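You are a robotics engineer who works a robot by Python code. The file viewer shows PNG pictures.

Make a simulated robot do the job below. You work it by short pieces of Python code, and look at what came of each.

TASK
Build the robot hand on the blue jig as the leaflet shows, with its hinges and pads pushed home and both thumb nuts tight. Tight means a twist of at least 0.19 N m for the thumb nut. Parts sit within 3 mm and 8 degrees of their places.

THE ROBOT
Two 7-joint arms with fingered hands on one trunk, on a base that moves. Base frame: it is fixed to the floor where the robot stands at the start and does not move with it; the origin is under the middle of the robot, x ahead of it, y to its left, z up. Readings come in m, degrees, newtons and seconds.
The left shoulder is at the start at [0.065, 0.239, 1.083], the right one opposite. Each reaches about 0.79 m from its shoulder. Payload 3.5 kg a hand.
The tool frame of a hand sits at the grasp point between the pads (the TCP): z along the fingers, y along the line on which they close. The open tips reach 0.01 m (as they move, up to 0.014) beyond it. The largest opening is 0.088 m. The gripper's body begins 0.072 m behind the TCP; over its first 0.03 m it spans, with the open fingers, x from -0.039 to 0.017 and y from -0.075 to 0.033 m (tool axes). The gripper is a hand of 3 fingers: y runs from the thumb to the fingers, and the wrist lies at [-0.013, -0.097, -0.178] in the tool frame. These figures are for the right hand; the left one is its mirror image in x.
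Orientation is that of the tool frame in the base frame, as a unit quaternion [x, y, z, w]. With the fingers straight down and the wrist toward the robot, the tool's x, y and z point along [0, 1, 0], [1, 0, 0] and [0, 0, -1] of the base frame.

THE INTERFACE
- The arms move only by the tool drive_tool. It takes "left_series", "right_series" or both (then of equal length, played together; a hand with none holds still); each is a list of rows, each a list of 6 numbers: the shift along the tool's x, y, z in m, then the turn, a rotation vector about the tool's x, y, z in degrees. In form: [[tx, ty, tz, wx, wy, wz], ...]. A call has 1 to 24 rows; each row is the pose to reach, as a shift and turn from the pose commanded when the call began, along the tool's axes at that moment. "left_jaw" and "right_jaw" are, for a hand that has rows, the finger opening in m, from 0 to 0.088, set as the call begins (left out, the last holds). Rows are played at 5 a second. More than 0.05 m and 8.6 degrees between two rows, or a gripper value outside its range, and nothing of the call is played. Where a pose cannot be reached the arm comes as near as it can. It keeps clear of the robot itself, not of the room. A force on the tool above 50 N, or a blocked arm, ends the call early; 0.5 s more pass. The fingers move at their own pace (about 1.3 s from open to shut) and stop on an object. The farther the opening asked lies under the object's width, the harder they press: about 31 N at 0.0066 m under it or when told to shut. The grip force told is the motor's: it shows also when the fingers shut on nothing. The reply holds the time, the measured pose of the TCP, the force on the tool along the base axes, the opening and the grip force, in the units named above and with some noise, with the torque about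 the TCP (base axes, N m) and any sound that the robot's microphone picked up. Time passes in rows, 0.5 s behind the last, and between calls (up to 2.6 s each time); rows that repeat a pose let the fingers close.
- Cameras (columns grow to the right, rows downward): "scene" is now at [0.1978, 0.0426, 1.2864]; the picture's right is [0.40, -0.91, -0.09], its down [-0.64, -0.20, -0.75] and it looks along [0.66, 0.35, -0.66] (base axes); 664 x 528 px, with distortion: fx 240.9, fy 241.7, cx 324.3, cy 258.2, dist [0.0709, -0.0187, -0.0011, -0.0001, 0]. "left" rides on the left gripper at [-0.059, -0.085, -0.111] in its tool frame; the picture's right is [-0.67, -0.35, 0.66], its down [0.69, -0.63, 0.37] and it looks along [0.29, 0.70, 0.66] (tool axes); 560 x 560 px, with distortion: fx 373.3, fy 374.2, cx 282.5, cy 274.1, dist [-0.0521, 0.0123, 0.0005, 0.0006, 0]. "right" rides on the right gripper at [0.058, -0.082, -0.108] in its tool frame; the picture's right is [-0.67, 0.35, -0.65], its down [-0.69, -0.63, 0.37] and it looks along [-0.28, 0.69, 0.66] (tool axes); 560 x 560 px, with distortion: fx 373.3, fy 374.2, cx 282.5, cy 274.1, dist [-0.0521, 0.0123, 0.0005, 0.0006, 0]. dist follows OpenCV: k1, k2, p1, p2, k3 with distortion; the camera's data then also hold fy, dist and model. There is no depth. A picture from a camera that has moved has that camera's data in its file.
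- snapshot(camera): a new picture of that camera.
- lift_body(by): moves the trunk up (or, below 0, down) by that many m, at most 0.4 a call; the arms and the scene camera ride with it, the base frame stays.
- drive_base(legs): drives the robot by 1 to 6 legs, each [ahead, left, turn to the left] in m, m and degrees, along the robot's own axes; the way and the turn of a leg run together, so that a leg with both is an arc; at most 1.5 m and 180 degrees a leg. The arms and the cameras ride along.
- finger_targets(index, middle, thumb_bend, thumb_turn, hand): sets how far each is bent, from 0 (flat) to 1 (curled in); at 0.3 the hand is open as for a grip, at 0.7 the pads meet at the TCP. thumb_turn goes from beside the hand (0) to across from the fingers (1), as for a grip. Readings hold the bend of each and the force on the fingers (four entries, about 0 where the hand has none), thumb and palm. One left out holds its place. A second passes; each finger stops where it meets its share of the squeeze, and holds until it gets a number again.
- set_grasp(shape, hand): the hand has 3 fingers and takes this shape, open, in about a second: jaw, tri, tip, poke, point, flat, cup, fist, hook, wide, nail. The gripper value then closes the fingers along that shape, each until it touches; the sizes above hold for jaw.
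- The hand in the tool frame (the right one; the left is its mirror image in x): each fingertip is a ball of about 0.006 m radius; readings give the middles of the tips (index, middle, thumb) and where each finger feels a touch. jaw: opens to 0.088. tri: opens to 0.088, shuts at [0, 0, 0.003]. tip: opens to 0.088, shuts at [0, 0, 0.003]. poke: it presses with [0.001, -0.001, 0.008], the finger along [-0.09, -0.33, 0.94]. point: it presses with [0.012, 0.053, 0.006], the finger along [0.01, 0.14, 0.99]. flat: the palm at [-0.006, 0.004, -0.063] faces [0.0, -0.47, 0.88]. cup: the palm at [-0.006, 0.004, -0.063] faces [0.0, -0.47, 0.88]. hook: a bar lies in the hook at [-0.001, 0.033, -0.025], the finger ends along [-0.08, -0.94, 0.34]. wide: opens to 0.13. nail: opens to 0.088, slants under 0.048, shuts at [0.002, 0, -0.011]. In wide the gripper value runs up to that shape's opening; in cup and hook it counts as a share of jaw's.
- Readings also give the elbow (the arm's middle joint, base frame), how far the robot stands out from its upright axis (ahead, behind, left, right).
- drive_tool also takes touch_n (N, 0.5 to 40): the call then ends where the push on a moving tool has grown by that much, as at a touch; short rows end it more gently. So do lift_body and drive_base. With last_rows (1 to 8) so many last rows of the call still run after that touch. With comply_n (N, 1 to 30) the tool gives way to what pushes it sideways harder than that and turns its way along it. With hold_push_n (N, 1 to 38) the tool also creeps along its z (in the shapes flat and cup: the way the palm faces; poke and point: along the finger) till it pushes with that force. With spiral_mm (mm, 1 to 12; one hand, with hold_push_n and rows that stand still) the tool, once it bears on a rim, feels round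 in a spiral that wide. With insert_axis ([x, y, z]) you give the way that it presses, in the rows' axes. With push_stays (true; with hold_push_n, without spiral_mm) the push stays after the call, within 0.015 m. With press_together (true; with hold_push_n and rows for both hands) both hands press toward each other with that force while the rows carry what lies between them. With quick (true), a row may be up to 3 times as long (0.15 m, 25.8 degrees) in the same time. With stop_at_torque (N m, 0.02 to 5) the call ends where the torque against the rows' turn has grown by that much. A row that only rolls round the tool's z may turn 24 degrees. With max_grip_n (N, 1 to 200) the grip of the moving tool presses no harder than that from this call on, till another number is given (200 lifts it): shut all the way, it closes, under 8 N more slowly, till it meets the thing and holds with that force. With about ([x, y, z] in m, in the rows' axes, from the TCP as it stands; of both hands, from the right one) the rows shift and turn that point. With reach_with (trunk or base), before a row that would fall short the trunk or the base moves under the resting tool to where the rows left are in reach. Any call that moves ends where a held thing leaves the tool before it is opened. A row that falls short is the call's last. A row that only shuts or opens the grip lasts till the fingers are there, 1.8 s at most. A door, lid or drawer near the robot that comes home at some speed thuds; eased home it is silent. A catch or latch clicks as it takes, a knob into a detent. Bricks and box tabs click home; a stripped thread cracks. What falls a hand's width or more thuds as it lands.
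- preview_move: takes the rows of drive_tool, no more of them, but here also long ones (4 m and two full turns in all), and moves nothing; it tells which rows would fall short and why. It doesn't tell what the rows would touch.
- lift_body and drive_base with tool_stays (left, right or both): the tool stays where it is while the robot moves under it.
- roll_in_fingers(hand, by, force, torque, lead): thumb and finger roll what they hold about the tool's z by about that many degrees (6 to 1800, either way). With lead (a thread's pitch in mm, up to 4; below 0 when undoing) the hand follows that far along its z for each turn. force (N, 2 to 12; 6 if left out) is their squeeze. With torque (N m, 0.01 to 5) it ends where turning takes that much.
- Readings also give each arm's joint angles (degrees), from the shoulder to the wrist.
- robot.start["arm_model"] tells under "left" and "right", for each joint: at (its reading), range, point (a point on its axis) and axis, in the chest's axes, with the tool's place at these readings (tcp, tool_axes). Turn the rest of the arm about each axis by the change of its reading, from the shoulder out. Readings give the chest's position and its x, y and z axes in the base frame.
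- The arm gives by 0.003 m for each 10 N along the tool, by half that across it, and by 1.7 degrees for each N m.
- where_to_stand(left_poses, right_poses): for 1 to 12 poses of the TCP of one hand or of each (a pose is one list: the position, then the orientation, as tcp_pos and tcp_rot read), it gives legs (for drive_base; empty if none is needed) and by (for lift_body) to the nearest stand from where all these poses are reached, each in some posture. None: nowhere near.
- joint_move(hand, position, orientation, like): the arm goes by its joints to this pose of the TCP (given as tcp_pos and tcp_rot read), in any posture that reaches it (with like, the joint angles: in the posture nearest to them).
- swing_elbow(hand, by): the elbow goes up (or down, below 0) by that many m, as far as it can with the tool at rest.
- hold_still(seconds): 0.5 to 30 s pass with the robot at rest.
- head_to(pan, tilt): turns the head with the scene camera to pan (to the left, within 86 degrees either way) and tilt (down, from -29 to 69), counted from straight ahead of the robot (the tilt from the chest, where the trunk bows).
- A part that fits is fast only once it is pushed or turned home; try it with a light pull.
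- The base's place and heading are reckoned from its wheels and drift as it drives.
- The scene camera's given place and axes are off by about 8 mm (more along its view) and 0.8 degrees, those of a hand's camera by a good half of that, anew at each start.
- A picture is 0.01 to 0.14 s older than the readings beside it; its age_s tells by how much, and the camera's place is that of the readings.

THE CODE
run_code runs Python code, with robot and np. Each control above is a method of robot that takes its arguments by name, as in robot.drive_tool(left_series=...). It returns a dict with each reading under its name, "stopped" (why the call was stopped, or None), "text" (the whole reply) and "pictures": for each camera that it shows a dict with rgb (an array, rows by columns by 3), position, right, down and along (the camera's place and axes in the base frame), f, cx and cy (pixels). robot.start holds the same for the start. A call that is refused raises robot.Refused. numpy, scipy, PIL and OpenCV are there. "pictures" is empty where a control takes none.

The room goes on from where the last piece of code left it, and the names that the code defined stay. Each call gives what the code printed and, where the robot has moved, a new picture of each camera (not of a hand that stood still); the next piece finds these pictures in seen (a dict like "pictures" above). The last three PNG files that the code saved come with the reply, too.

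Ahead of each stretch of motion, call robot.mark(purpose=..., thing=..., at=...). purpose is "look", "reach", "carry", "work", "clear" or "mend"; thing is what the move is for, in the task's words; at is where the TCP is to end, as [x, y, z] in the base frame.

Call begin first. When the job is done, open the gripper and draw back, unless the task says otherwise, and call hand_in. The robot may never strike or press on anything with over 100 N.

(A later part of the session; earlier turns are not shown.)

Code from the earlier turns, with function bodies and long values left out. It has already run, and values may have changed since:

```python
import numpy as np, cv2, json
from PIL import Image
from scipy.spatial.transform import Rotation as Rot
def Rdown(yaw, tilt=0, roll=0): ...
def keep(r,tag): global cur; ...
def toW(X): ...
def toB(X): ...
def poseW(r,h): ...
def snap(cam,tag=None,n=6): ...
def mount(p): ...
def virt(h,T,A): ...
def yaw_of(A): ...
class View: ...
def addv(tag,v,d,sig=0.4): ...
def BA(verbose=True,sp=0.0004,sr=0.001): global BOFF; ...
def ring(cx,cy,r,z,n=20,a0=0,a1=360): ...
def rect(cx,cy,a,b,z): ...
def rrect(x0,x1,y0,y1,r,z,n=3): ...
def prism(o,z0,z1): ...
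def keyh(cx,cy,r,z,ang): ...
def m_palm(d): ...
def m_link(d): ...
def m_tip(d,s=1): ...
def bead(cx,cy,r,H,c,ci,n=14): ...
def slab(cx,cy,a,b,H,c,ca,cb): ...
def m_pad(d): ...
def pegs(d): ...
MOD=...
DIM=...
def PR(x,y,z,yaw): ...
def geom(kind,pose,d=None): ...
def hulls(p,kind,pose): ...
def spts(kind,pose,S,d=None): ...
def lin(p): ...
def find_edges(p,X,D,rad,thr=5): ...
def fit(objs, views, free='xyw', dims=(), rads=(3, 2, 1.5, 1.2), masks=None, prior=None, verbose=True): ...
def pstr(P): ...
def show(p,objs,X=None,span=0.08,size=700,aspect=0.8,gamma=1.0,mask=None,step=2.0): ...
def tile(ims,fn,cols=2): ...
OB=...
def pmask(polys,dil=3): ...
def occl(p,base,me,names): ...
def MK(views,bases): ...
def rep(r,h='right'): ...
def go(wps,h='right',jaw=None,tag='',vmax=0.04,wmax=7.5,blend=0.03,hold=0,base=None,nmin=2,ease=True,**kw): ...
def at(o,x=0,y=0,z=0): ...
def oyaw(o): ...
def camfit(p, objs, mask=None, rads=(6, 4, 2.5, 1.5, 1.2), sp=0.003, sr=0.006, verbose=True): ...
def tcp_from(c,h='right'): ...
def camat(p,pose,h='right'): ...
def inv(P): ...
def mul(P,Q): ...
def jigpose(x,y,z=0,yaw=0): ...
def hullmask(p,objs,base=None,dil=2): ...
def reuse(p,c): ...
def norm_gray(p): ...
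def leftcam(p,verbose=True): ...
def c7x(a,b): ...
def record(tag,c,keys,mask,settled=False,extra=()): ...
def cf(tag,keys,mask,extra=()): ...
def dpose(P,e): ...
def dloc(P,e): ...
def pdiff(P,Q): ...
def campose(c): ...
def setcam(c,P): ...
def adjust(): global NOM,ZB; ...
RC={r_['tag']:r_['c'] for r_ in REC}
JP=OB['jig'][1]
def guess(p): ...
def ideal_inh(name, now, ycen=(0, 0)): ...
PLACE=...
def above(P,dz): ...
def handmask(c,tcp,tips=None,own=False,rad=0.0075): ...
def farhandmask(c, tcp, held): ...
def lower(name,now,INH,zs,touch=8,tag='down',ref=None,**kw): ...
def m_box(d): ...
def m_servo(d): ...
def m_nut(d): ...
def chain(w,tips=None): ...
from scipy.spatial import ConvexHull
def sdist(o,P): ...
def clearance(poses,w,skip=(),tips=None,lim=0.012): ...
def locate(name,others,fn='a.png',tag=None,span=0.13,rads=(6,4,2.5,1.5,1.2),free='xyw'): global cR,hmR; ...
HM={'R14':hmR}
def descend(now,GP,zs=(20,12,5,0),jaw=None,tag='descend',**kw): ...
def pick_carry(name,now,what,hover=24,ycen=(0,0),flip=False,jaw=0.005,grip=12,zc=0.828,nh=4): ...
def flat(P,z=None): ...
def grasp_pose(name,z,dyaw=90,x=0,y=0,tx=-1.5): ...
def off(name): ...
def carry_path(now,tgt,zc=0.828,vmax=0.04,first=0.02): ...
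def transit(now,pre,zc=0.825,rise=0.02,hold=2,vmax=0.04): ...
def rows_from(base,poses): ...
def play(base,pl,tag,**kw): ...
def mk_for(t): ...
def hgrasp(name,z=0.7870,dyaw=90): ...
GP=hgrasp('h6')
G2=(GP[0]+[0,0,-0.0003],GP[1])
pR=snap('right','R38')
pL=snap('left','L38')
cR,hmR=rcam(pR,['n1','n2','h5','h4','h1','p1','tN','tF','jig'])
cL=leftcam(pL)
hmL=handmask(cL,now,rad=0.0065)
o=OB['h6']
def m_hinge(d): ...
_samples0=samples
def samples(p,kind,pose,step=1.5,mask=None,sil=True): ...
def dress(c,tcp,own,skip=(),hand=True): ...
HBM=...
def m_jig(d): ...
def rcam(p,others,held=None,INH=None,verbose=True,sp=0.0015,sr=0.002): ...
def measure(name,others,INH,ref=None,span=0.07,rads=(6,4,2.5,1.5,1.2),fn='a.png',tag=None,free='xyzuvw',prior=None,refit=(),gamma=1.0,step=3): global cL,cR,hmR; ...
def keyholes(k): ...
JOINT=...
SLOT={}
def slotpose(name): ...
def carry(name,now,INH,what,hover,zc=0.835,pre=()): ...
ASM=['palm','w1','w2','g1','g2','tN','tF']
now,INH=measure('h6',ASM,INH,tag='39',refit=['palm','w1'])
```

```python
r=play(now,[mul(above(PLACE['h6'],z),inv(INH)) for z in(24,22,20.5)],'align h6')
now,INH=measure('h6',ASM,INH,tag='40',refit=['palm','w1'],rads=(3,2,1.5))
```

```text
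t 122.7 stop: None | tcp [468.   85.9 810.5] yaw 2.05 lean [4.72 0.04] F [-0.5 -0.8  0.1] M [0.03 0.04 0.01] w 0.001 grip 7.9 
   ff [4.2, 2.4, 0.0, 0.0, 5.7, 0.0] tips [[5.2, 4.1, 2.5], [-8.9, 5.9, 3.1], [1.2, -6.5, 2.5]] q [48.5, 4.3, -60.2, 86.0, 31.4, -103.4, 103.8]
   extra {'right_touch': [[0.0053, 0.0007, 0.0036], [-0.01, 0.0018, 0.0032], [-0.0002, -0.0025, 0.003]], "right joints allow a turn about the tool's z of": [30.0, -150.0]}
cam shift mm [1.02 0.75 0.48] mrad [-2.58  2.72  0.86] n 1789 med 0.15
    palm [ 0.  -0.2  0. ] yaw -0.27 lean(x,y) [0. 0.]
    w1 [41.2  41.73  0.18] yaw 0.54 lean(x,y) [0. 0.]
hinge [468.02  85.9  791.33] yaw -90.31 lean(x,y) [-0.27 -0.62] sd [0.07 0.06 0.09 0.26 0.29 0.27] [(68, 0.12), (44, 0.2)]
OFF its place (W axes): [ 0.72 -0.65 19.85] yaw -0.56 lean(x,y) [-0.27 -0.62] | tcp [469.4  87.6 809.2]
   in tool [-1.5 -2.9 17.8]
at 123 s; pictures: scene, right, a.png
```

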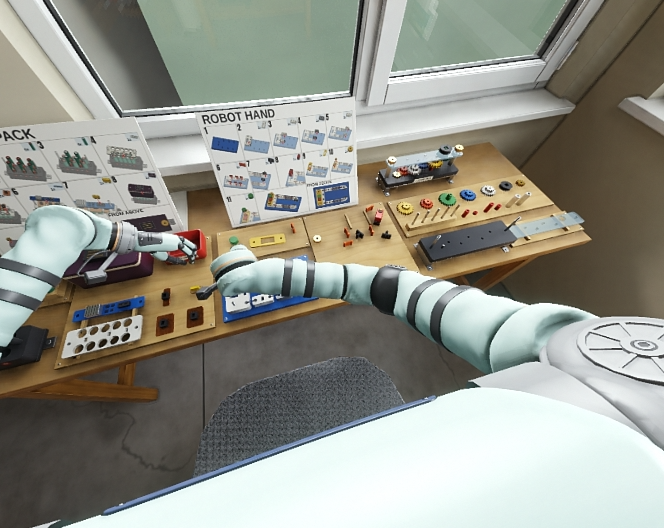

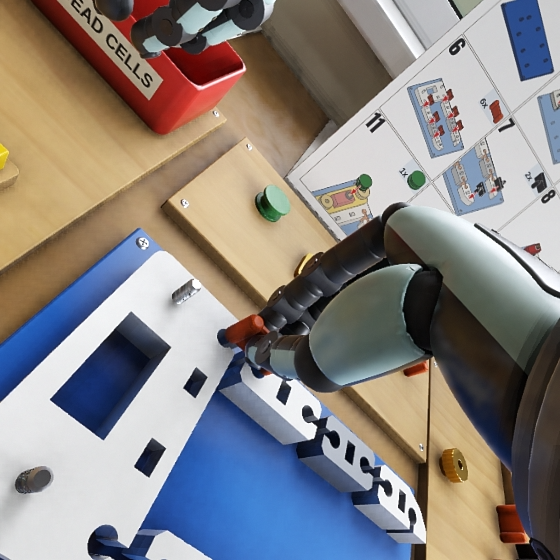

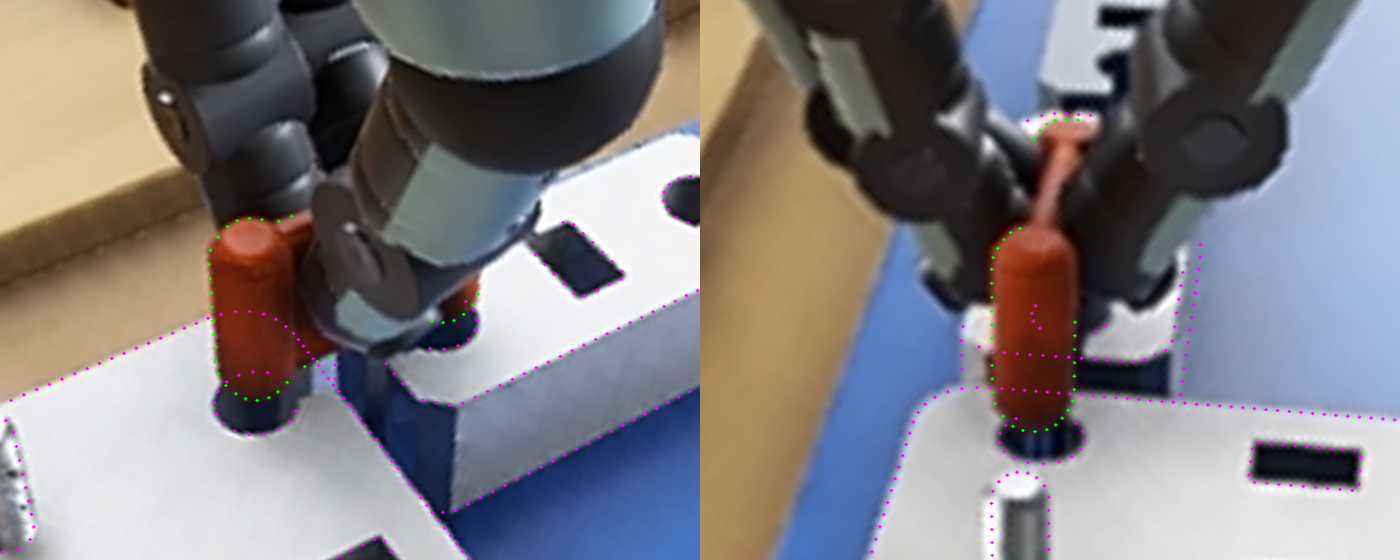

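```python
r,last=lower('h6',now,INH,[19.5,18.3,16.8,15,13,11.5,10.5],touch=6)
now,INH=measure('h6',ASM,INH,tag='41',refit=['palm','w1'],rads=(3,2,1.5))
```

```text
t 124.4 stop: None | tcp [467.3  86.4 801.7] yaw 2.64 lean [ 4.52 -0.41] F [1.1 0.  0. ] M [ 0.01 -0.   -0.03] w 0.0017 grip 7.2 
   ff [4.4, 3.0, 0.0, 0.0, 6.5, 0.0] tips [[5.1, 4.8, 3.2], [-8.9, 5.9, 3.1], [1.2, -6.5, 2.5]] q [48.6, 4.1, -61.0, 84.4, 30.7, -101.7, 103.1]
   extra {'right_touch': [[0.0062, 0.0018, 0.003], [-0.0105, 0.0015, 0.0033], [-0.0001, -0.0035, 0.0029]], "right joints allow a turn about the tool's z of": [30.0, -140.0]}
cam shift mm [-0.59 -0.   -0.37] mrad [-1.78 -4.04  4.05] n 1781 med 0.24
    palm [ 0.01 -0.05  0.  ] yaw -0.09 lean(x,y) [0. 0.]
    w1 [41.05 41.71  0.18] yaw -0.35 lean(x,y) [0. 0.]
hinge [468.35  86.13 782.95] yaw -90.32 lean(x,y) [-1.   -0.05] sd [0.28 0.11 0.11 0.39 0.96 0.54] [(30, 0.1), (24, 0.13)]
OFF its place (W axes): [ 0.85 -0.57 11.46] yaw -0.85 lean(x,y) [-1.   -0.05] | tcp [468.8  88.2 800.9]
   in tool [-1.8 -2.1 17.9]
at 124 s; pictures: scene, right, a.png
```

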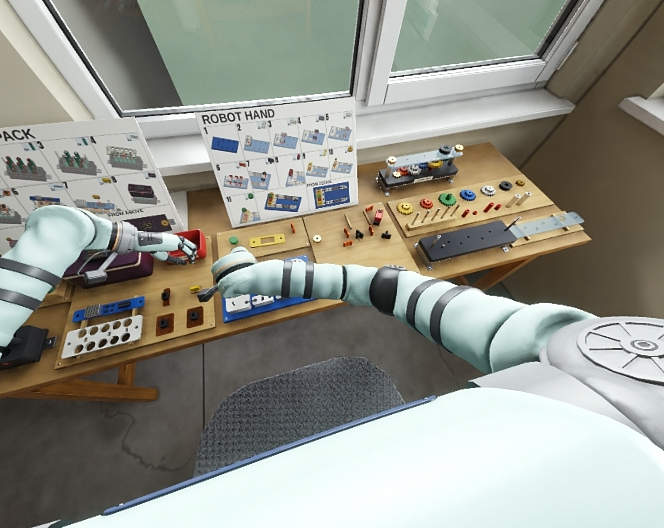

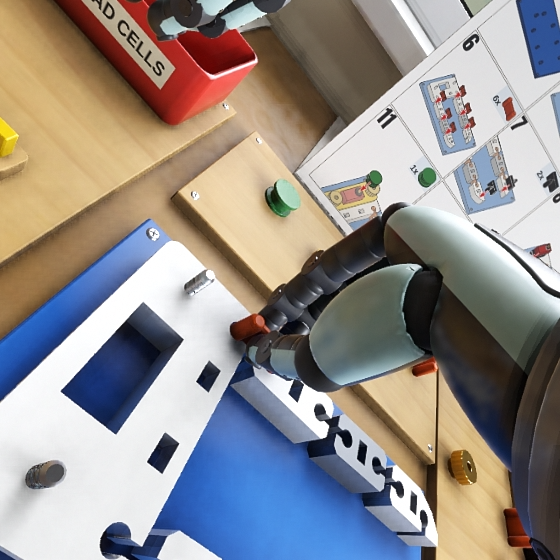

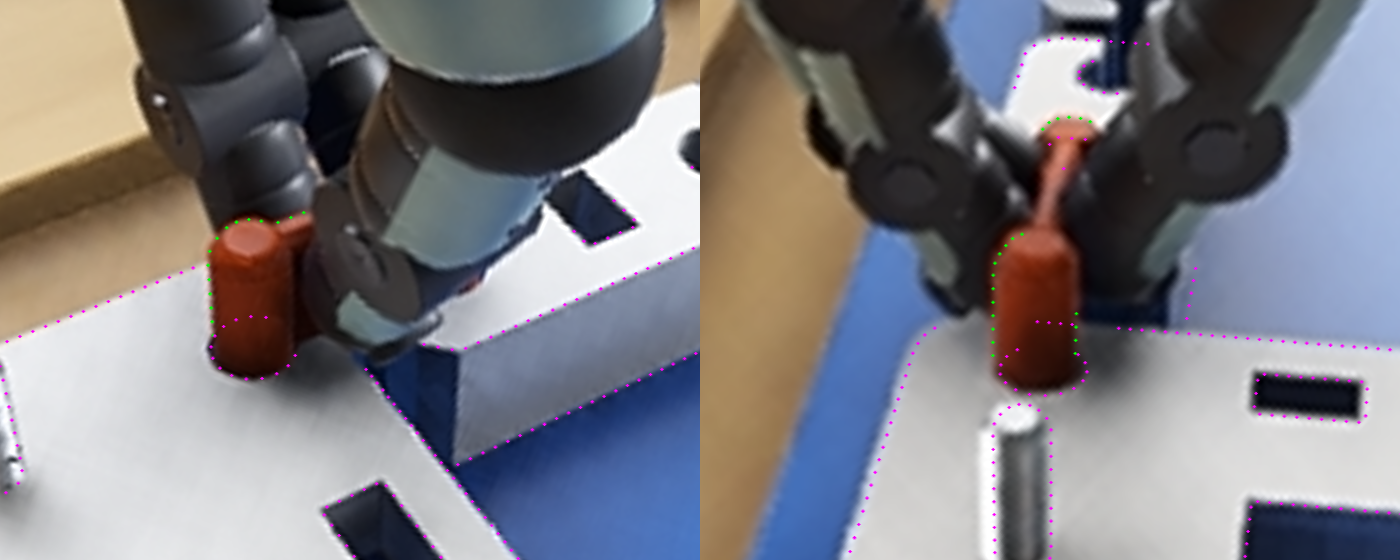

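```python
GP=hgrasp('h5')
print(yaw_of(GP[1]),clearance([GP,above(GP,10),above(GP,25)],0.019))
OB['h6'][1]=above(PLACE['h6'],11)
pl=transit(now,above(GP,18),zc=0.832); print(len(pl),clearance(pl[3:],0.019))
robot.mark(purpose='reach',thing='second hinge',at=list(toB(GP[0])))
r=play(now,pl,'to h5',right_jaw=0.019)
def locate(name,others,fn='a.png',tag=None,span=0.13,rads=(6,4,2.5,1.5,1.2),free='xyw',gamma=1.0):
    global cR,hmR
    pR=snap('right',tag and 'R'+tag); o=OB[name]; P0=o[1]
    cR,hmR=rcam(pR,others); now=tcp_from(cR); cR=dress(cR,now,True)
    fit([o],[cR],free,masks=[HBM],rads=rads,prior={'w':0.5})
    I=mul(inv(now),o[1]); print('moved',((o[1][0]-P0[0])*1000).round(1),'tcp',(now[0]*1000).round(1),'yaw %.2f'%yaw_of(now[1]),'lean',np.degrees(now[1][:2,2]).round(2),'| part in tool',(I[0]*1000).round(1),'dyaw %.2f'%(oyaw(o)-yaw_of(now[1])))
    if fn: Image.fromarray(show(cR,[o]+[OB[k] for k in others],span=span,size=600,mask=HBM,step=2.5,gamma=gamma)).save(fn)
    return now
now=locate('h5',['n1','n2','h4','h3','h2','p1','s1','s2'],tag='42',span=0.1)
cL=leftcam(snap('left','L42'))
View(cL,PLACE['h6'][0]+[0,0,0.02],0.07,700,0.7).save('b.png');
```

```text
6.140561616387515 {'h4': -2.4, 'h5': 6.7}
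14 {'h4': 6.6, 'h5': 11.2}
t 129.3 stop: None | tcp [ 499.1 -211.1  805.2] yaw 5.96 lean [-0.16  0.01] F [-1.   0.2  0.1] M [-0.02  0.01  0.01] w 0.0194 grip 0.1 
   ff [0.0, 0.1, 0.0, 0.0, 0.1, 0.0] tips [[5.0, 15.1, 2.1], [-8.6, 14.9, 3.0], [-0.2, -15.9, 2.5]] q [34.2, 50.3, -45.3, 106.8, 47.3, -75.0, 73.1]
   extra {"right joints allow a turn about the tool's z of": [120.0, -270.0]}
cam shift mm [-0.45  0.4   0.64] mrad [-1.18  3.63 -1.95] n 332 med 0.29
hinge [ 500.83 -211.44  769.01] yaw -84.06 lean(x,y) [0. 0.] sd [0.05 0.05 0.38] [(65, 0.13)]
moved [-0.2 -0.1  0. ] tcp [ 500.4 -208.4  805.4] yaw 5.91 lean [-0.24  0.03] | part in tool [-3.1  0.2 36.3] dyaw -89.97
left cam shift [-0.11  0.29  0.35 -0.26  1.5  -0.91] n 126 med 0.09
at 129 s; pictures: scene, right, a.png, b.png
```

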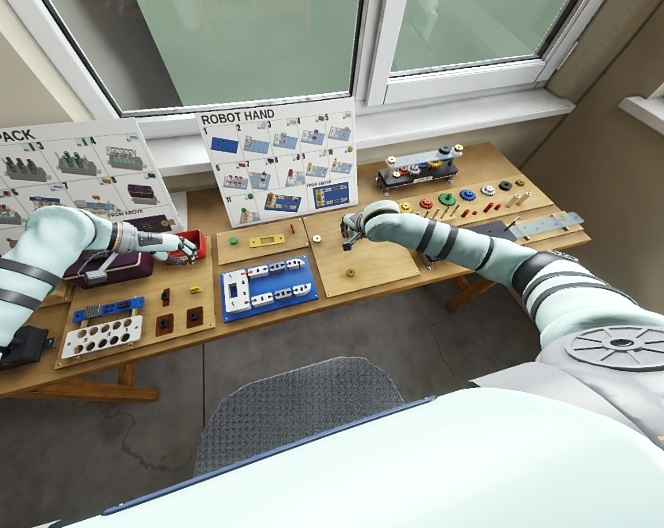

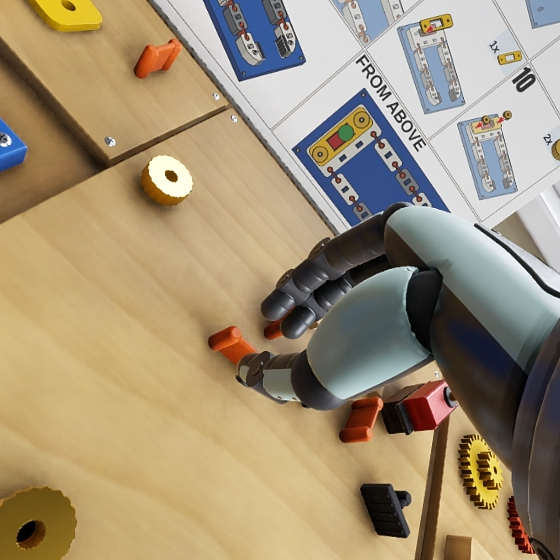

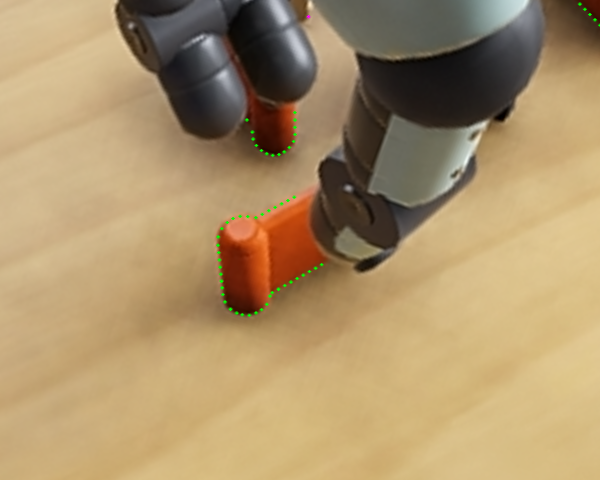

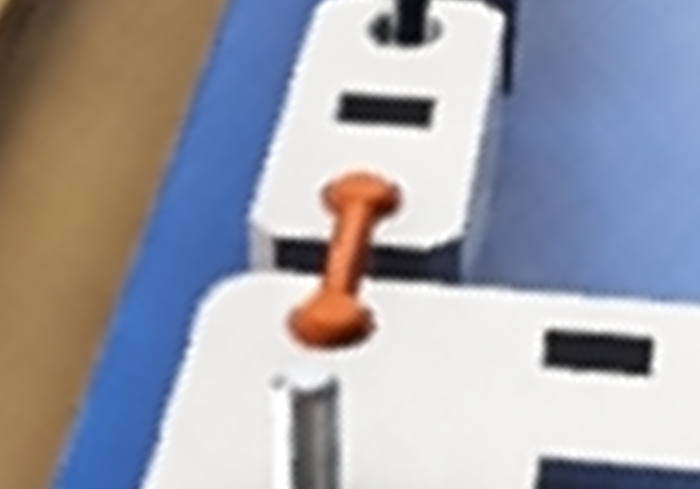

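```python
OB['h6'][1]=above(PLACE['h6'],0.5)
GP=hgrasp('h5'); GP=(GP[0]-GP[1][:,1]*0.0012+GP[1][:,0]*0.0003,GP[1])
print(clearance([GP,above(GP,5)],0.012))
r=descend(now,GP,zs=(13,7,2,0),jaw=0.012)
now=locate('h5',['n1','n2','h1','h3','p2','servo','h4'],tag='43',span=0.07,free='xy')
print('to go',((hgrasp('h5')[0]-now[0])*1000).round(1))
```

```text
{'h4': -0.3, 'h5': 2.0}
t 130.6 stop: None | tcp [ 498.6 -212.3  786.1] yaw 5.97 lean [ 0.31 -0.18] F [-0.5  0.1  0.1] M [ 0.01 -0.02 -0.02] w 0.0142 grip 0.0 
   ff [0.1, 0.1, 0.0, 0.1, 0.0, 0.0] tips [[4.9, 10.9, 2.2], [-8.7, 11.6, 2.4], [0.4, -10.3, 0.9]] q [32.9, 48.9, -46.2, 104.4, 43.7, -71.8, 72.0]
   extra {"right joints allow a turn about the tool's z of": [120.0, -270.0]}
cam shift mm [-1.11  0.78  0.21] mrad [0.86 0.15 0.36] n 657 med 0.35
hinge [ 500.93 -211.49  769.01] yaw -84.06 lean(x,y) [0. 0.] sd [0.03 0.04] [(65, 0.09)]
moved [ 0.1 -0.1  0. ] tcp [ 500.4 -209.1  786. ] yaw 6.02 lean [ 0.24 -0.06] | part in tool [-2.4  0.2 17. ] dyaw -90.08
to go [ 1.3 -0.3  1. ]
at 131 s; pictures: scene, right, a.png
```

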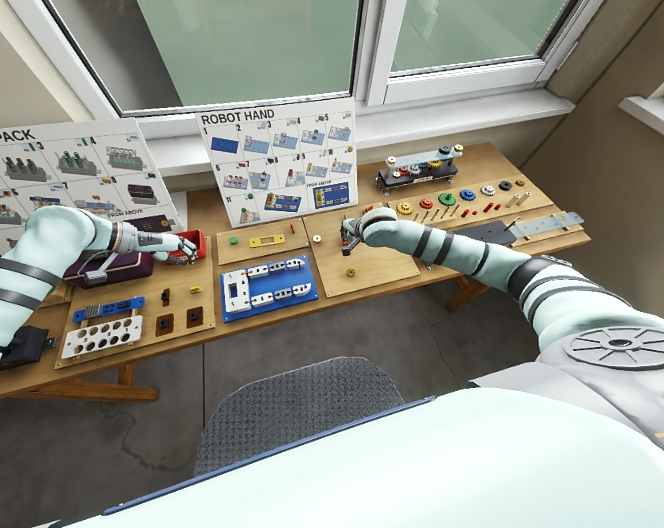

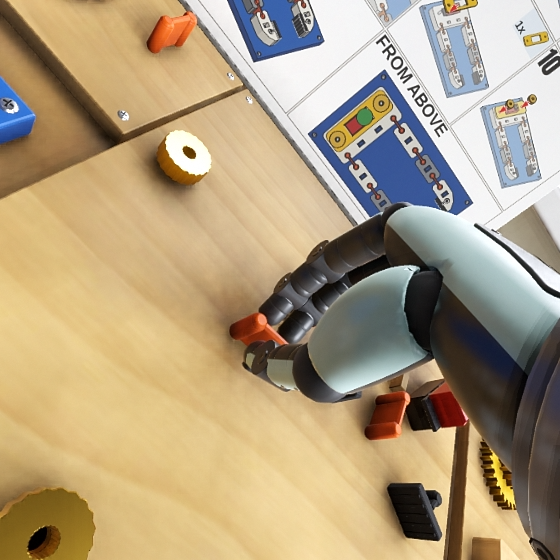

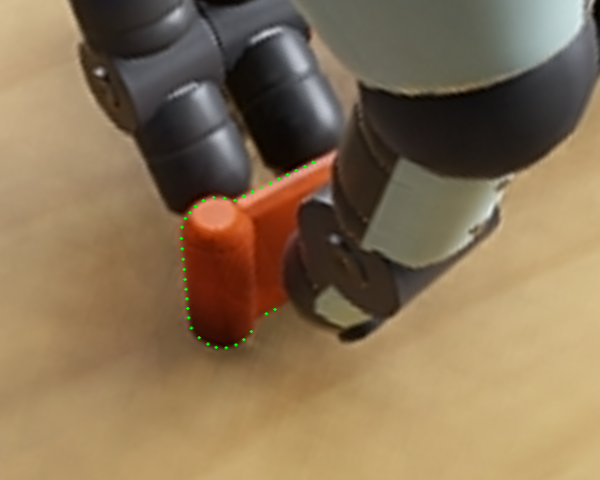

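```python
def hinge_inh(name,now,lean=3.0):
    I=mul(inv(now),OB[name][1]); Rm=Rot.from_euler('x',lean,degrees=True).as_matrix()@np.diag([-1,1,-1.])
    z=I[0][2]-0.0004; g=np.array([-0.002,-0.0016,0.0027]); return (g-Rm@np.array([0,0,z-0.0027]),Rm)
print(INH); 
G2=(now[0]+now[1][:,1]*0.0008+[0,0,0.0005],now[1])
INH=hinge_inh('h5',G2); print(INH)
SLOT['h5']='F2'; PLACE['h5']=slotpose('h5'); print(pstr(mul(inv(JP),PLACE['h5'])))
r=play(now,carry('h5',G2,INH,'second hinge',24.5,pre=[G2]*5),'carry h5',right_jaw=0.0,max_grip_n=7.5)
now,INH=measure('h5',ASM,INH,tag='44',refit=['w1','g2'])
```

```text
(array([-0.0018, -0.0021,  0.0179]), array([[-0.9984, -0.0546, -0.0134],
       [-0.0553,  0.9963,  0.0652],
       [ 0.0098,  0.0658, -0.9978]]))
(array([-0.002 , -0.0024,  0.0171]), array([[-1.    ,  0.    ,  0.    ],
       [ 0.    ,  0.9986,  0.0523],
       [ 0.    ,  0.0523, -0.9986]]))
[69.99 41.68  0.  ] yaw 0.42 lean(x,y) [0. 0.]
target [0.4696 0.0308 0.8131] 1.269031753404464 [2.9979 0.0664]
t 134.9 stop: None | tcp [466.5  28.2 814.4] yaw 1.31 lean [ 2.69 -0.03] F [0.4 0.  0.8] M [-0.01 -0.02 -0.03] w 0.0014 grip 7.3 
   ff [4.3, 2.9, 0.0, 0.0, 6.3, 0.0] tips [[5.1, 4.3, 2.8], [-8.6, 6.1, 3.0], [0.9, -7.3, 1.5]] q [45.3, 13.4, -57.6, 96.3, 36.7, -106.2, 102.5]
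   extra {'right_touch': [[0.0073, 0.0017, 0.0033], [-0.0101, 0.0019, 0.0031], [0.0009, -0.0021, 0.0014]], "right joints allow a turn about the tool's z of": [40.0, -170.0]}
cam shift mm [-0.05  0.14  0.32] mrad [-5.2   0.87  2.61] n 1852 med 0.21
    w1 [41.26 41.76  0.18] yaw -0.27 lean(x,y) [0. 0.]
    g2 [93.86 42.14  0.  ] yaw 2.01 lean(x,y) [0. 0.]
hinge [467.18  29.53 797.45] yaw -91.24 lean(x,y) [ 1.6 -1.9] sd [0.09 0.08 0.08 0.32 0.27 0.39] [(61, 0.09), (41, 0.17)]
OFF its place (W axes): [-0.97  0.83 25.97] yaw -2.06 lean(x,y) [ 1.6 -1.9] | tcp [468.6  30.6 813.8]
   in tool [-1.  -2.2 16.3]
at 135 s; pictures: scene, right, a.png
```

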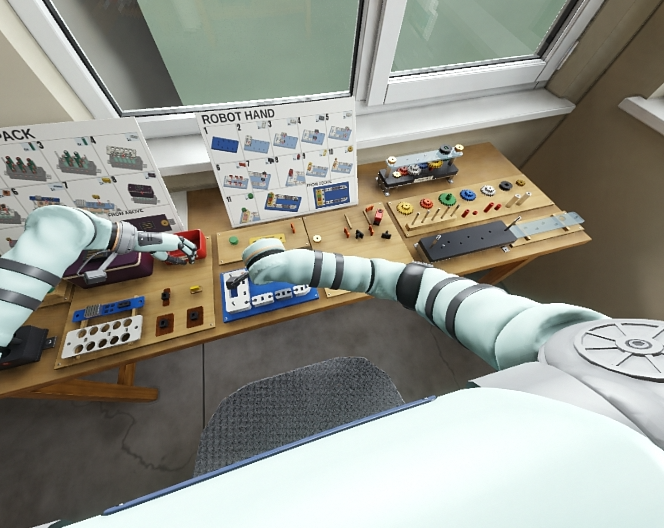

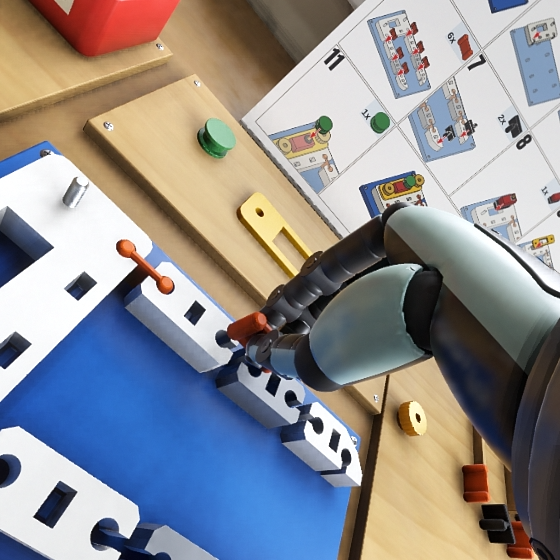

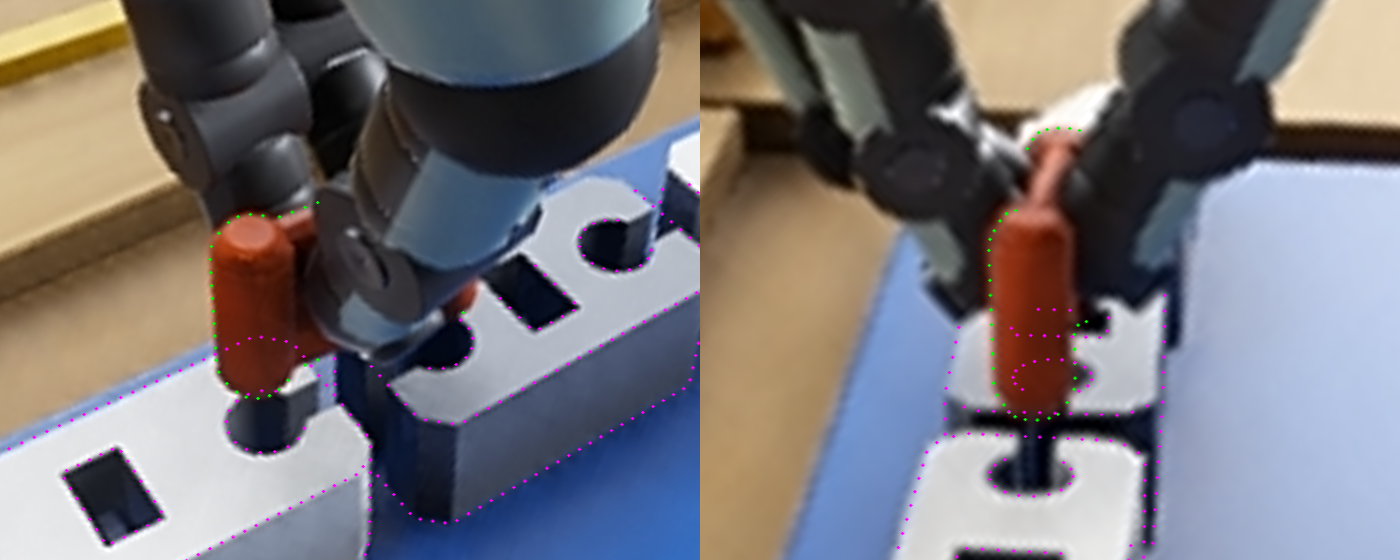

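```python
def insert(name,now,INH,refit,tag,touch=5):
    z0=off(name)[2]; zend=18-(INH[0][2]*1000-9.5)+0.7
    zs=[z for z in(z0-2,21.5,19.7) if z<z0-0.5 and z>19.5]+list(np.linspace(18.2,zend,4))
    r,last=lower(name,now,INH,zs,touch=touch)
    return measure(name,ASM,INH,tag=tag,refit=refit,rads=(3,2,1.5),span=0.06)
now,INH=insert('h5',now,INH,['w1','g2'],'45')
```

```text
t 136.6 stop: None | tcp [466.8  27.2 800.8] yaw 3.27 lean [ 4.39 -1.84] F [-0.6  1.4  0.4] M [-0.   -0.01  0.05] w 0.0014 grip 7.6 
   ff [4.2, 3.0, 0.0, 0.0, 6.6, 0.0] tips [[5.1, 4.3, 2.8], [-8.6, 6.1, 3.0], [0.9, -7.3, 1.5]] q [46.2, 14.2, -61.2, 94.6, 34.1, -103.1, 102.2]
   extra {'right_touch': [[0.0073, 0.0012, 0.0032], [-0.0101, 0.0028, 0.0033], [-0.0003, -0.0019, 0.0033]], "right joints allow a turn about the tool's z of": [50.0, -170.0]}
cam shift mm [ 0.3   0.19 -0.67] mrad [-2.06  2.71  0.12] n 1945 med 0.28
    w1 [41.22 41.91  0.18] yaw 1.30 lean(x,y) [0. 0.]
    g2 [94.3 42.2  0. ] yaw -0.17 lean(x,y) [0. 0.]
hinge [469.31  27.44 783.77] yaw -90.27 lean(x,y) [-3.18  2.58] sd [0.32 0.16 0.19 0.6  1.18 0.61] [(32, 0.13), (25, 0.2)]
OFF its place (W axes): [ 0.55 -1.07 12.29] yaw -0.77 lean(x,y) [-3.18  2.58] | tcp [469.4  29.6 799.6]
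   in tool [-1.5 -1.4 15.8]
at 137 s; pictures: scene, right, a.png
```

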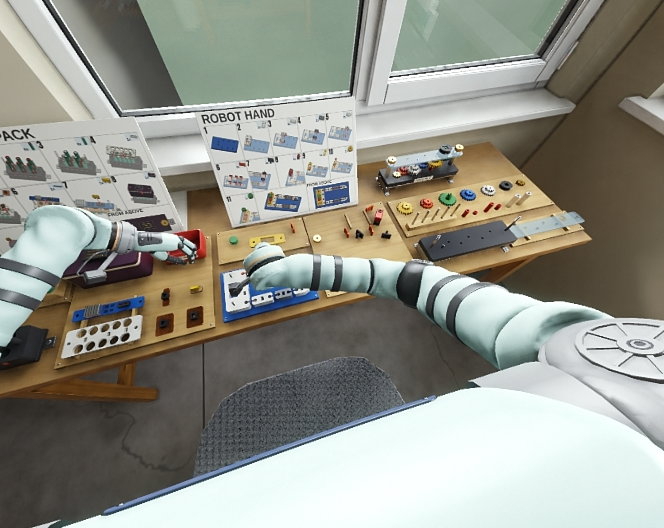

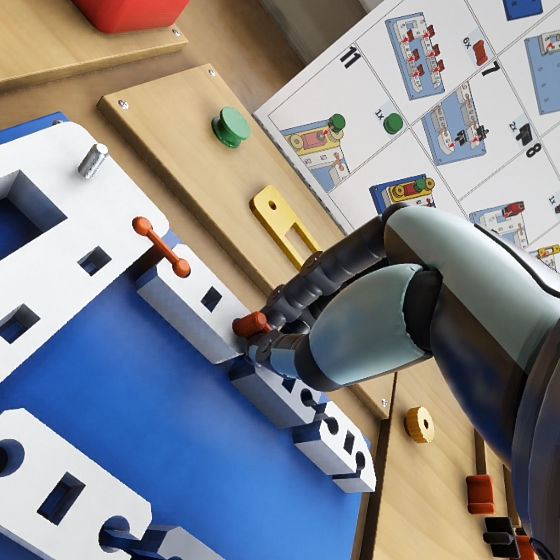

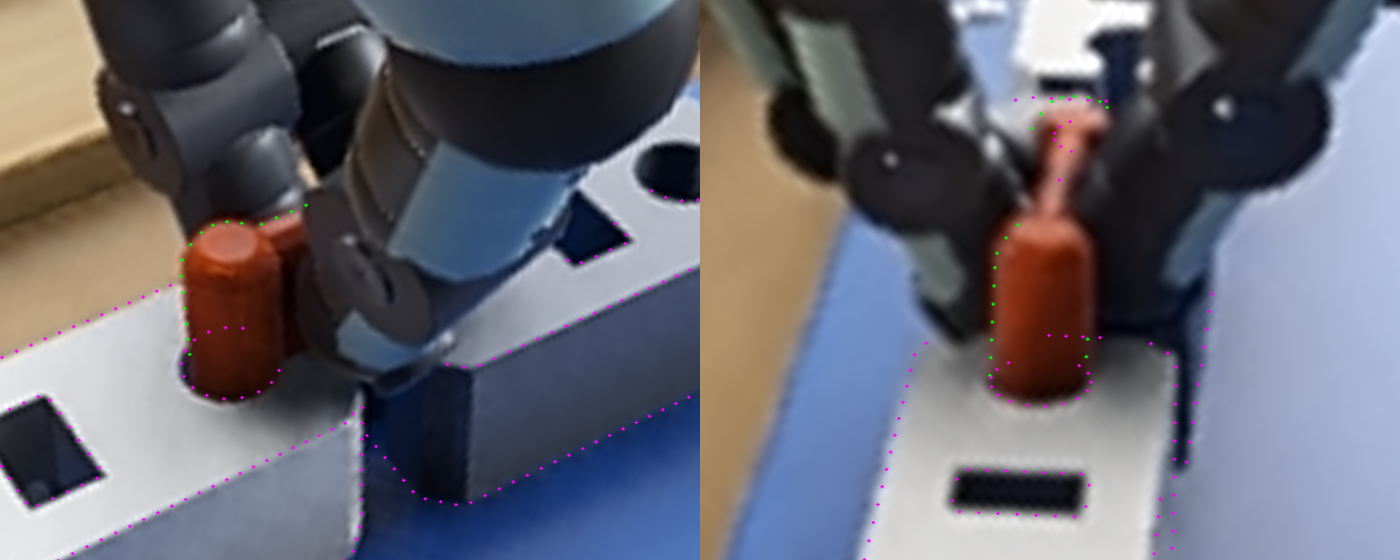

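```python
def to_hinge(name,prev,what,others,tag,jaw=0.018,dyaw=90):
    OB[prev][1]=above(PLACE[prev],11)
    GP=hgrasp(name,dyaw=dyaw); cl=clearance([GP,above(GP,10)],jaw); print(yaw_of(GP[1]),cl)
    assert min(cl.values())>1.5
    pl=transit(now,above(GP,18),zc=0.832); print(len(pl),clearance(pl[3:],jaw))
    robot.mark(purpose='reach',thing=what,at=list(toB(GP[0])))
    play(now,pl,'to '+name,right_jaw=jaw); OB[prev][1]=above(PLACE[prev],0.5)
    n=locate(name,others,tag=tag,span=0.1)
    cL=leftcam(snap('left','L'+tag),False); View(cL,[0.425,0.03,0.79],0.14,900,0.55).save('b.png'); return n
now=to_hinge('h1','h5','third hinge',['n2','tF','g2','w1','jig','tN'],'46')
```

```text
93.31512131604596 {'h1': 6.2}
18 {'h1': 10.7}
t 141.8 stop: None | tcp [595.1 -62.9 805.8] yaw 93.44 lean [0.15 0.45] F [ 0.2 -0.1 -0.6] M [ 0.01 -0.   -0.03] w 0.017 grip 0.0 
   ff [0.1, 0.0, 0.0, 0.1, 0.0, 0.0] tips [[5.1, 14.6, 4.2], [-9.1, 15.1, 3.0], [0.1, -16.3, 3.1]] q [71.0, 15.8, -52.8, 25.4, 124.2, -80.4, -63.0]
   extra {"right joints allow a turn about the tool's z of": [40.0, 0.0]}
cam shift mm [ 1.46  0.76 -2.04] mrad [ 4.73 -2.84 -0.24] n 1160 med 0.24
hinge [596.54 -63.15 769.01] yaw 3.43 lean(x,y) [0. 0.] sd [0.04 0.04 0.28] [(70, 0.11)]
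moved [-0.4 -0.6  0. ] tcp [596.  -61.3 804.3] yaw 93.29 lean [0.45 0.59] | part in tool [-0.1 -2.2 35.2] dyaw -89.86
at 142 s; pictures: scene, right, a.png, b.png
```

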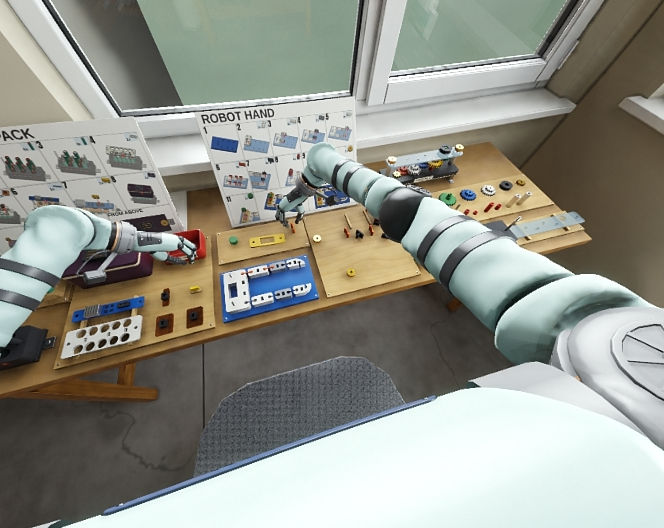

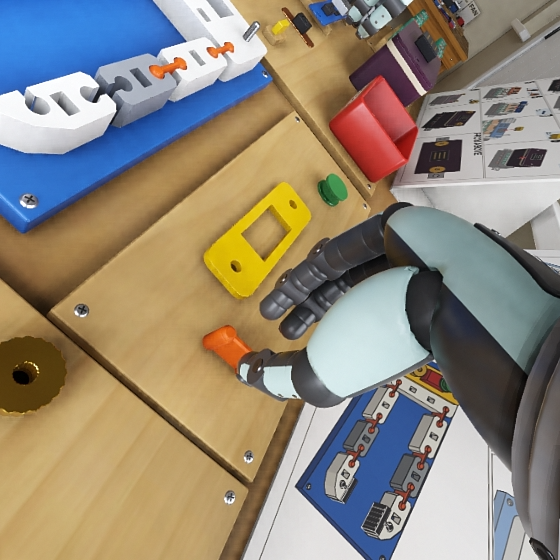

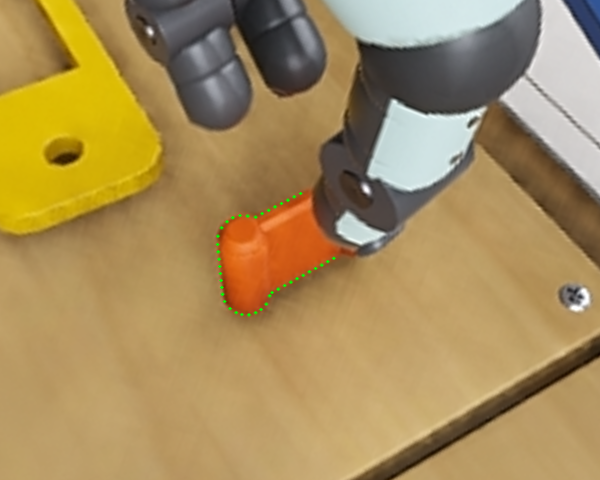

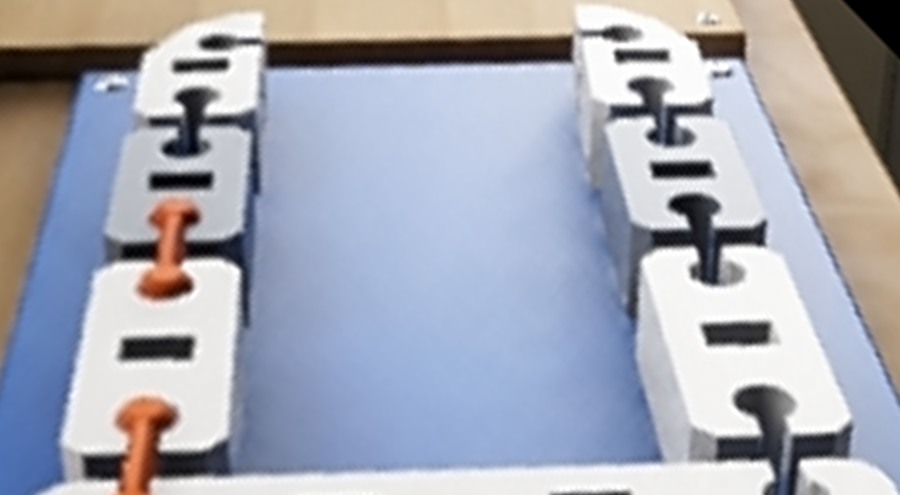

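```python
RC['R46']=cR; HM['R46']=hmR
GP=hgrasp('h1',z=0.7875)
r=descend(now,GP,zs=(12,6,2,0))
now=locate('h1',['n2','tF','g2','w1','jig','tN'],tag='47',span=0.07,free='xy',fn=None); RC['R47']=cR; HM['R47']=hmR
print('to go',((hgrasp('h1')[0]-now[0])*1000).round(1),toW(cur['chest position']))
```

```text
PREVIEW right hand would fall short: row 3, 4 (row 3: the arm is stretched; short by 0.005 m and 0.0 degrees; the last pose is in reach with the trunk moved by -0.1 m; with reach_with the robot looks for a place from which the rows are in reach)
right fingertips at the last pose, as now bent (base frame): [[0.64, 0.522, 0.784], [0.653, 0.526, 0.785], [0.653, 0.494, 0.785]]
Traceback (most recent call last):
  File "code82", line 4, in <module>
    r=descend(now,GP,zs=(12,6,2,0))
  File "code53", line 6, in descend
    return play(now,[above(GP,z) for z in zs],tag,**kw)
  File "code68", line 6, in play
    if not pv['text'].startswith('every row is in reach'): print('PREVIEW',pv['text']); raise RuntimeError('out of reach')
                                                                                        ^^^^^^^^^^^^^^^^^^^^^^^^^^^^^^^^^^
RuntimeError: out of reach
at 142 s; pictures: scene
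```

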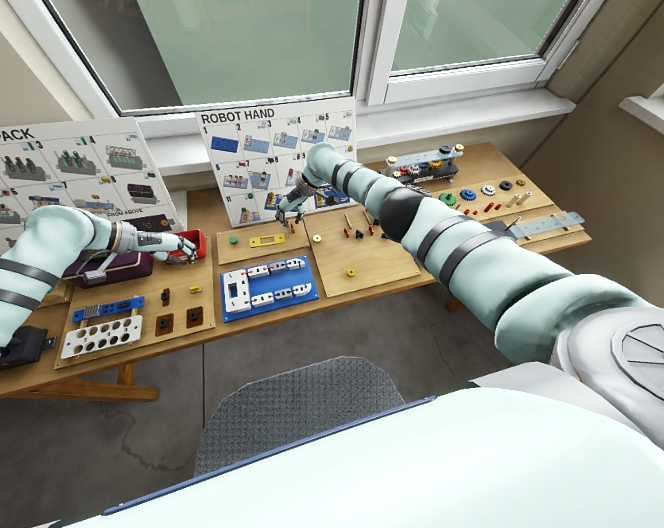

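```python
r=keep(robot.lift_body(by=-0.03,tool_stays='both'),'trunk down'); rep(r); print(toW(r['chest position']),poseW(r,'left')[0])
now=locate('h1',['n2','tF','g2','w1','jig','tN'],tag='47',span=0.07,free='xy',fn=None)
GP=hgrasp('h1',z=0.7872)
r=descend(now,GP,zs=(12,6,2,0))
now=locate('h1',['n2','tF','g2','w1','jig','tN'],tag='48',span=0.07,free='xy'); RC['R48']=cR; HM['R48']=hmR
print('to go',((hgrasp('h1')[0]-now[0])*1000).round(1))
cL=leftcam(snap('left','L48'))
```

```text
t 143.0 stop: None | tcp [594.4 -64.6 806.6] yaw 93.33 lean [0.37 0.31] F [ 1.   0.6 -0.3] M [0.   0.   0.01] w 0.017 grip 0.0 
   ff [0.0, 0.1, 0.0, 0.0, 0.1, 0.1] tips [[5.1, 14.6, 4.2], [-9.1, 15.1, 3.0], [0.1, -16.3, 3.1]] q [70.8, 25.2, -56.1, 44.9, 123.8, -78.6, -51.6]
[0.0171 0.0009 1.1496] [0.5011 0.2125 0.8437]
cam shift mm [ 0.9   0.02 -0.92] mrad [ 4.15 -3.87 -0.83] n 1165 med 0.23
hinge [596.56 -62.98 769.01] yaw 3.43 lean(x,y) [0. 0.] sd [0.05 0.05] [(67, 0.19)]
moved [0.  0.2 0. ] tcp [594.6 -61.6 805.5] yaw 93.25 lean [0.68 0.54] | part in tool [-1.5 -1.8 36.5] dyaw -89.82
t 144.9 stop: None | tcp [595.6 -65.3 788.6] yaw 93.44 lean [-0.49 -0.3 ] F [ 0.2 -0.4 -0.1] M [ 0.02  0.01 -0.02] w 0.017 grip 0.1 
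   ff [0.0, 0.0, 0.0, 0.0, 0.1, 0.0] tips [[5.1, 14.6, 4.2], [-9.1, 15.1, 3.0], [0.1, -16.3, 3.1]] q [71.0, 21.7, -55.6, 37.7, 124.1, -79.8, -55.5]
   extra {"right joints allow a turn about the tool's z of": [170.0, 0.0]}
cam shift mm [-0.21 -0.09 -1.33] mrad [ 2.15 -1.58  0.24] n 1268 med 0.27
hinge [596.56 -63.23 769.01] yaw 3.43 lean(x,y) [0. 0.] sd [0.04 0.03] [(82, 0.15)]
moved [ 0.  -0.3  0. ] tcp [595.6 -62.6 786.2] yaw 93.65 lean [-0.3  -0.18] | part in tool [-1.  -0.7 17.2] dyaw -90.22
to go [-1.1  0.2  0.8]
left cam shift [-0.03  0.87  0.15 -0.99  1.48 -0.9 ] n 115 med 0.10
at 145 s; pictures: scene, right, a.png
```

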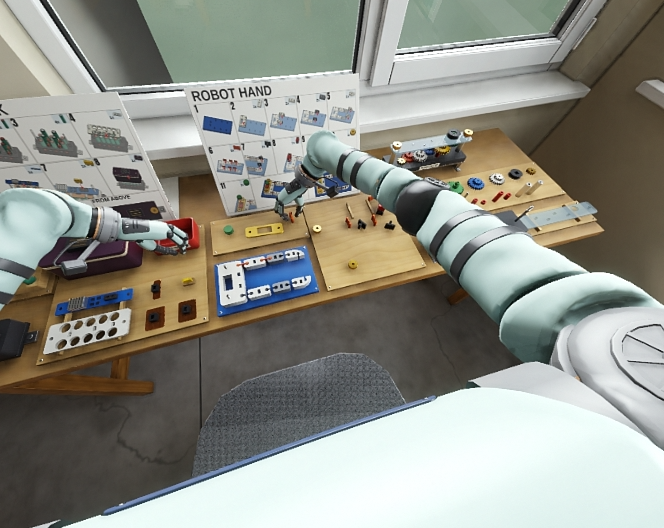

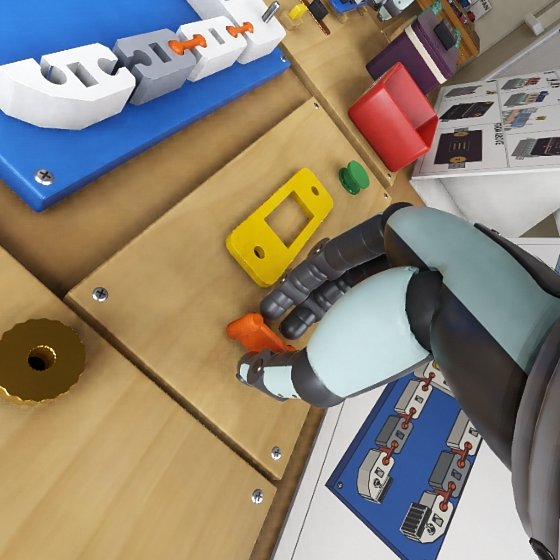

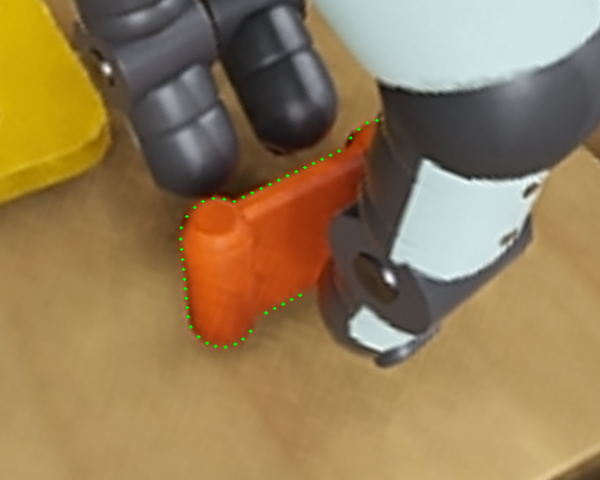

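```python
def hinge_pick(name,slot,what,tag,now):
    G2=hgrasp(name,z=0.7872); G2=(G2[0],now[1]); INH=hinge_inh(name,G2,3.5)
    SLOT[name]=slot; PLACE[name]=slotpose(name); print(pstr(mul(inv(JP),PLACE[name])))
    play(now,carry(name,G2,INH,what,24.5,pre=[G2]*5),'carry '+name,right_jaw=0.0,max_grip_n=7.5)
    return measure(name,ASM,INH,tag=tag,refit=list(JOINT[slot][2:]))
now,INH=hinge_pick('h1','F3','third hinge','49',now)
```

```text
[118.05  41.99   0.  ] yaw -0.88 lean(x,y) [0. 0.]
target [ 0.4706 -0.0173  0.8139] -0.03745845807269777 [ 3.4978 -0.0023]
t 150.4 stop: None | tcp [470.  -19.2 815.8] yaw -0.24 lean [ 3.33 -0.14] F [ 0.2 -0.1 -0.2] M [ 0.01 -0.03  0.  ] w 0.0001 grip 5.8 
   ff [4.9, 2.3, 0.0, 0.1, 6.0, 0.1] tips [[3.6, 2.5, 3.8], [-9.1, 7.6, 2.5], [0.3, -7.7, 2.7]] q [57.1, 28.6, -66.6, 109.2, 51.3, -110.8, 118.6]
   extra {'right_touch': [[0.0056, 0.0002, 0.0025], [-0.0109, 0.0034, 0.0035], [0.0012, -0.0041, 0.0033]], "right joints allow a turn about the tool's z of": [60.0, -310.0]}
cam shift mm [ 0.6   3.36 -1.05] mrad [-6.38 -1.36 -1.42] n 1522 med 0.27
    g2 [94.33 42.14  0.  ] yaw -0.08 lean(x,y) [0. 0.]
    tF [142.99  41.81   0.  ] yaw 0.15 lean(x,y) [0. 0.]
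hinge [469.06 -19.66 796.82] yaw -84.16 lean(x,y) [-0.3   3.24] sd [0.14 0.08 0.11 0.36 0.41 0.77] [(53, 0.12), (35, 0.11)]
OFF its place (W axes): [-0.07 -0.28 25.33] yaw 5.92 lean(x,y) [-0.3   3.24] | tcp [471.2 -16.8 815.9]
   in tool [-2.7 -3.3 18.9]
at 150 s; pictures: scene, right, a.png
```

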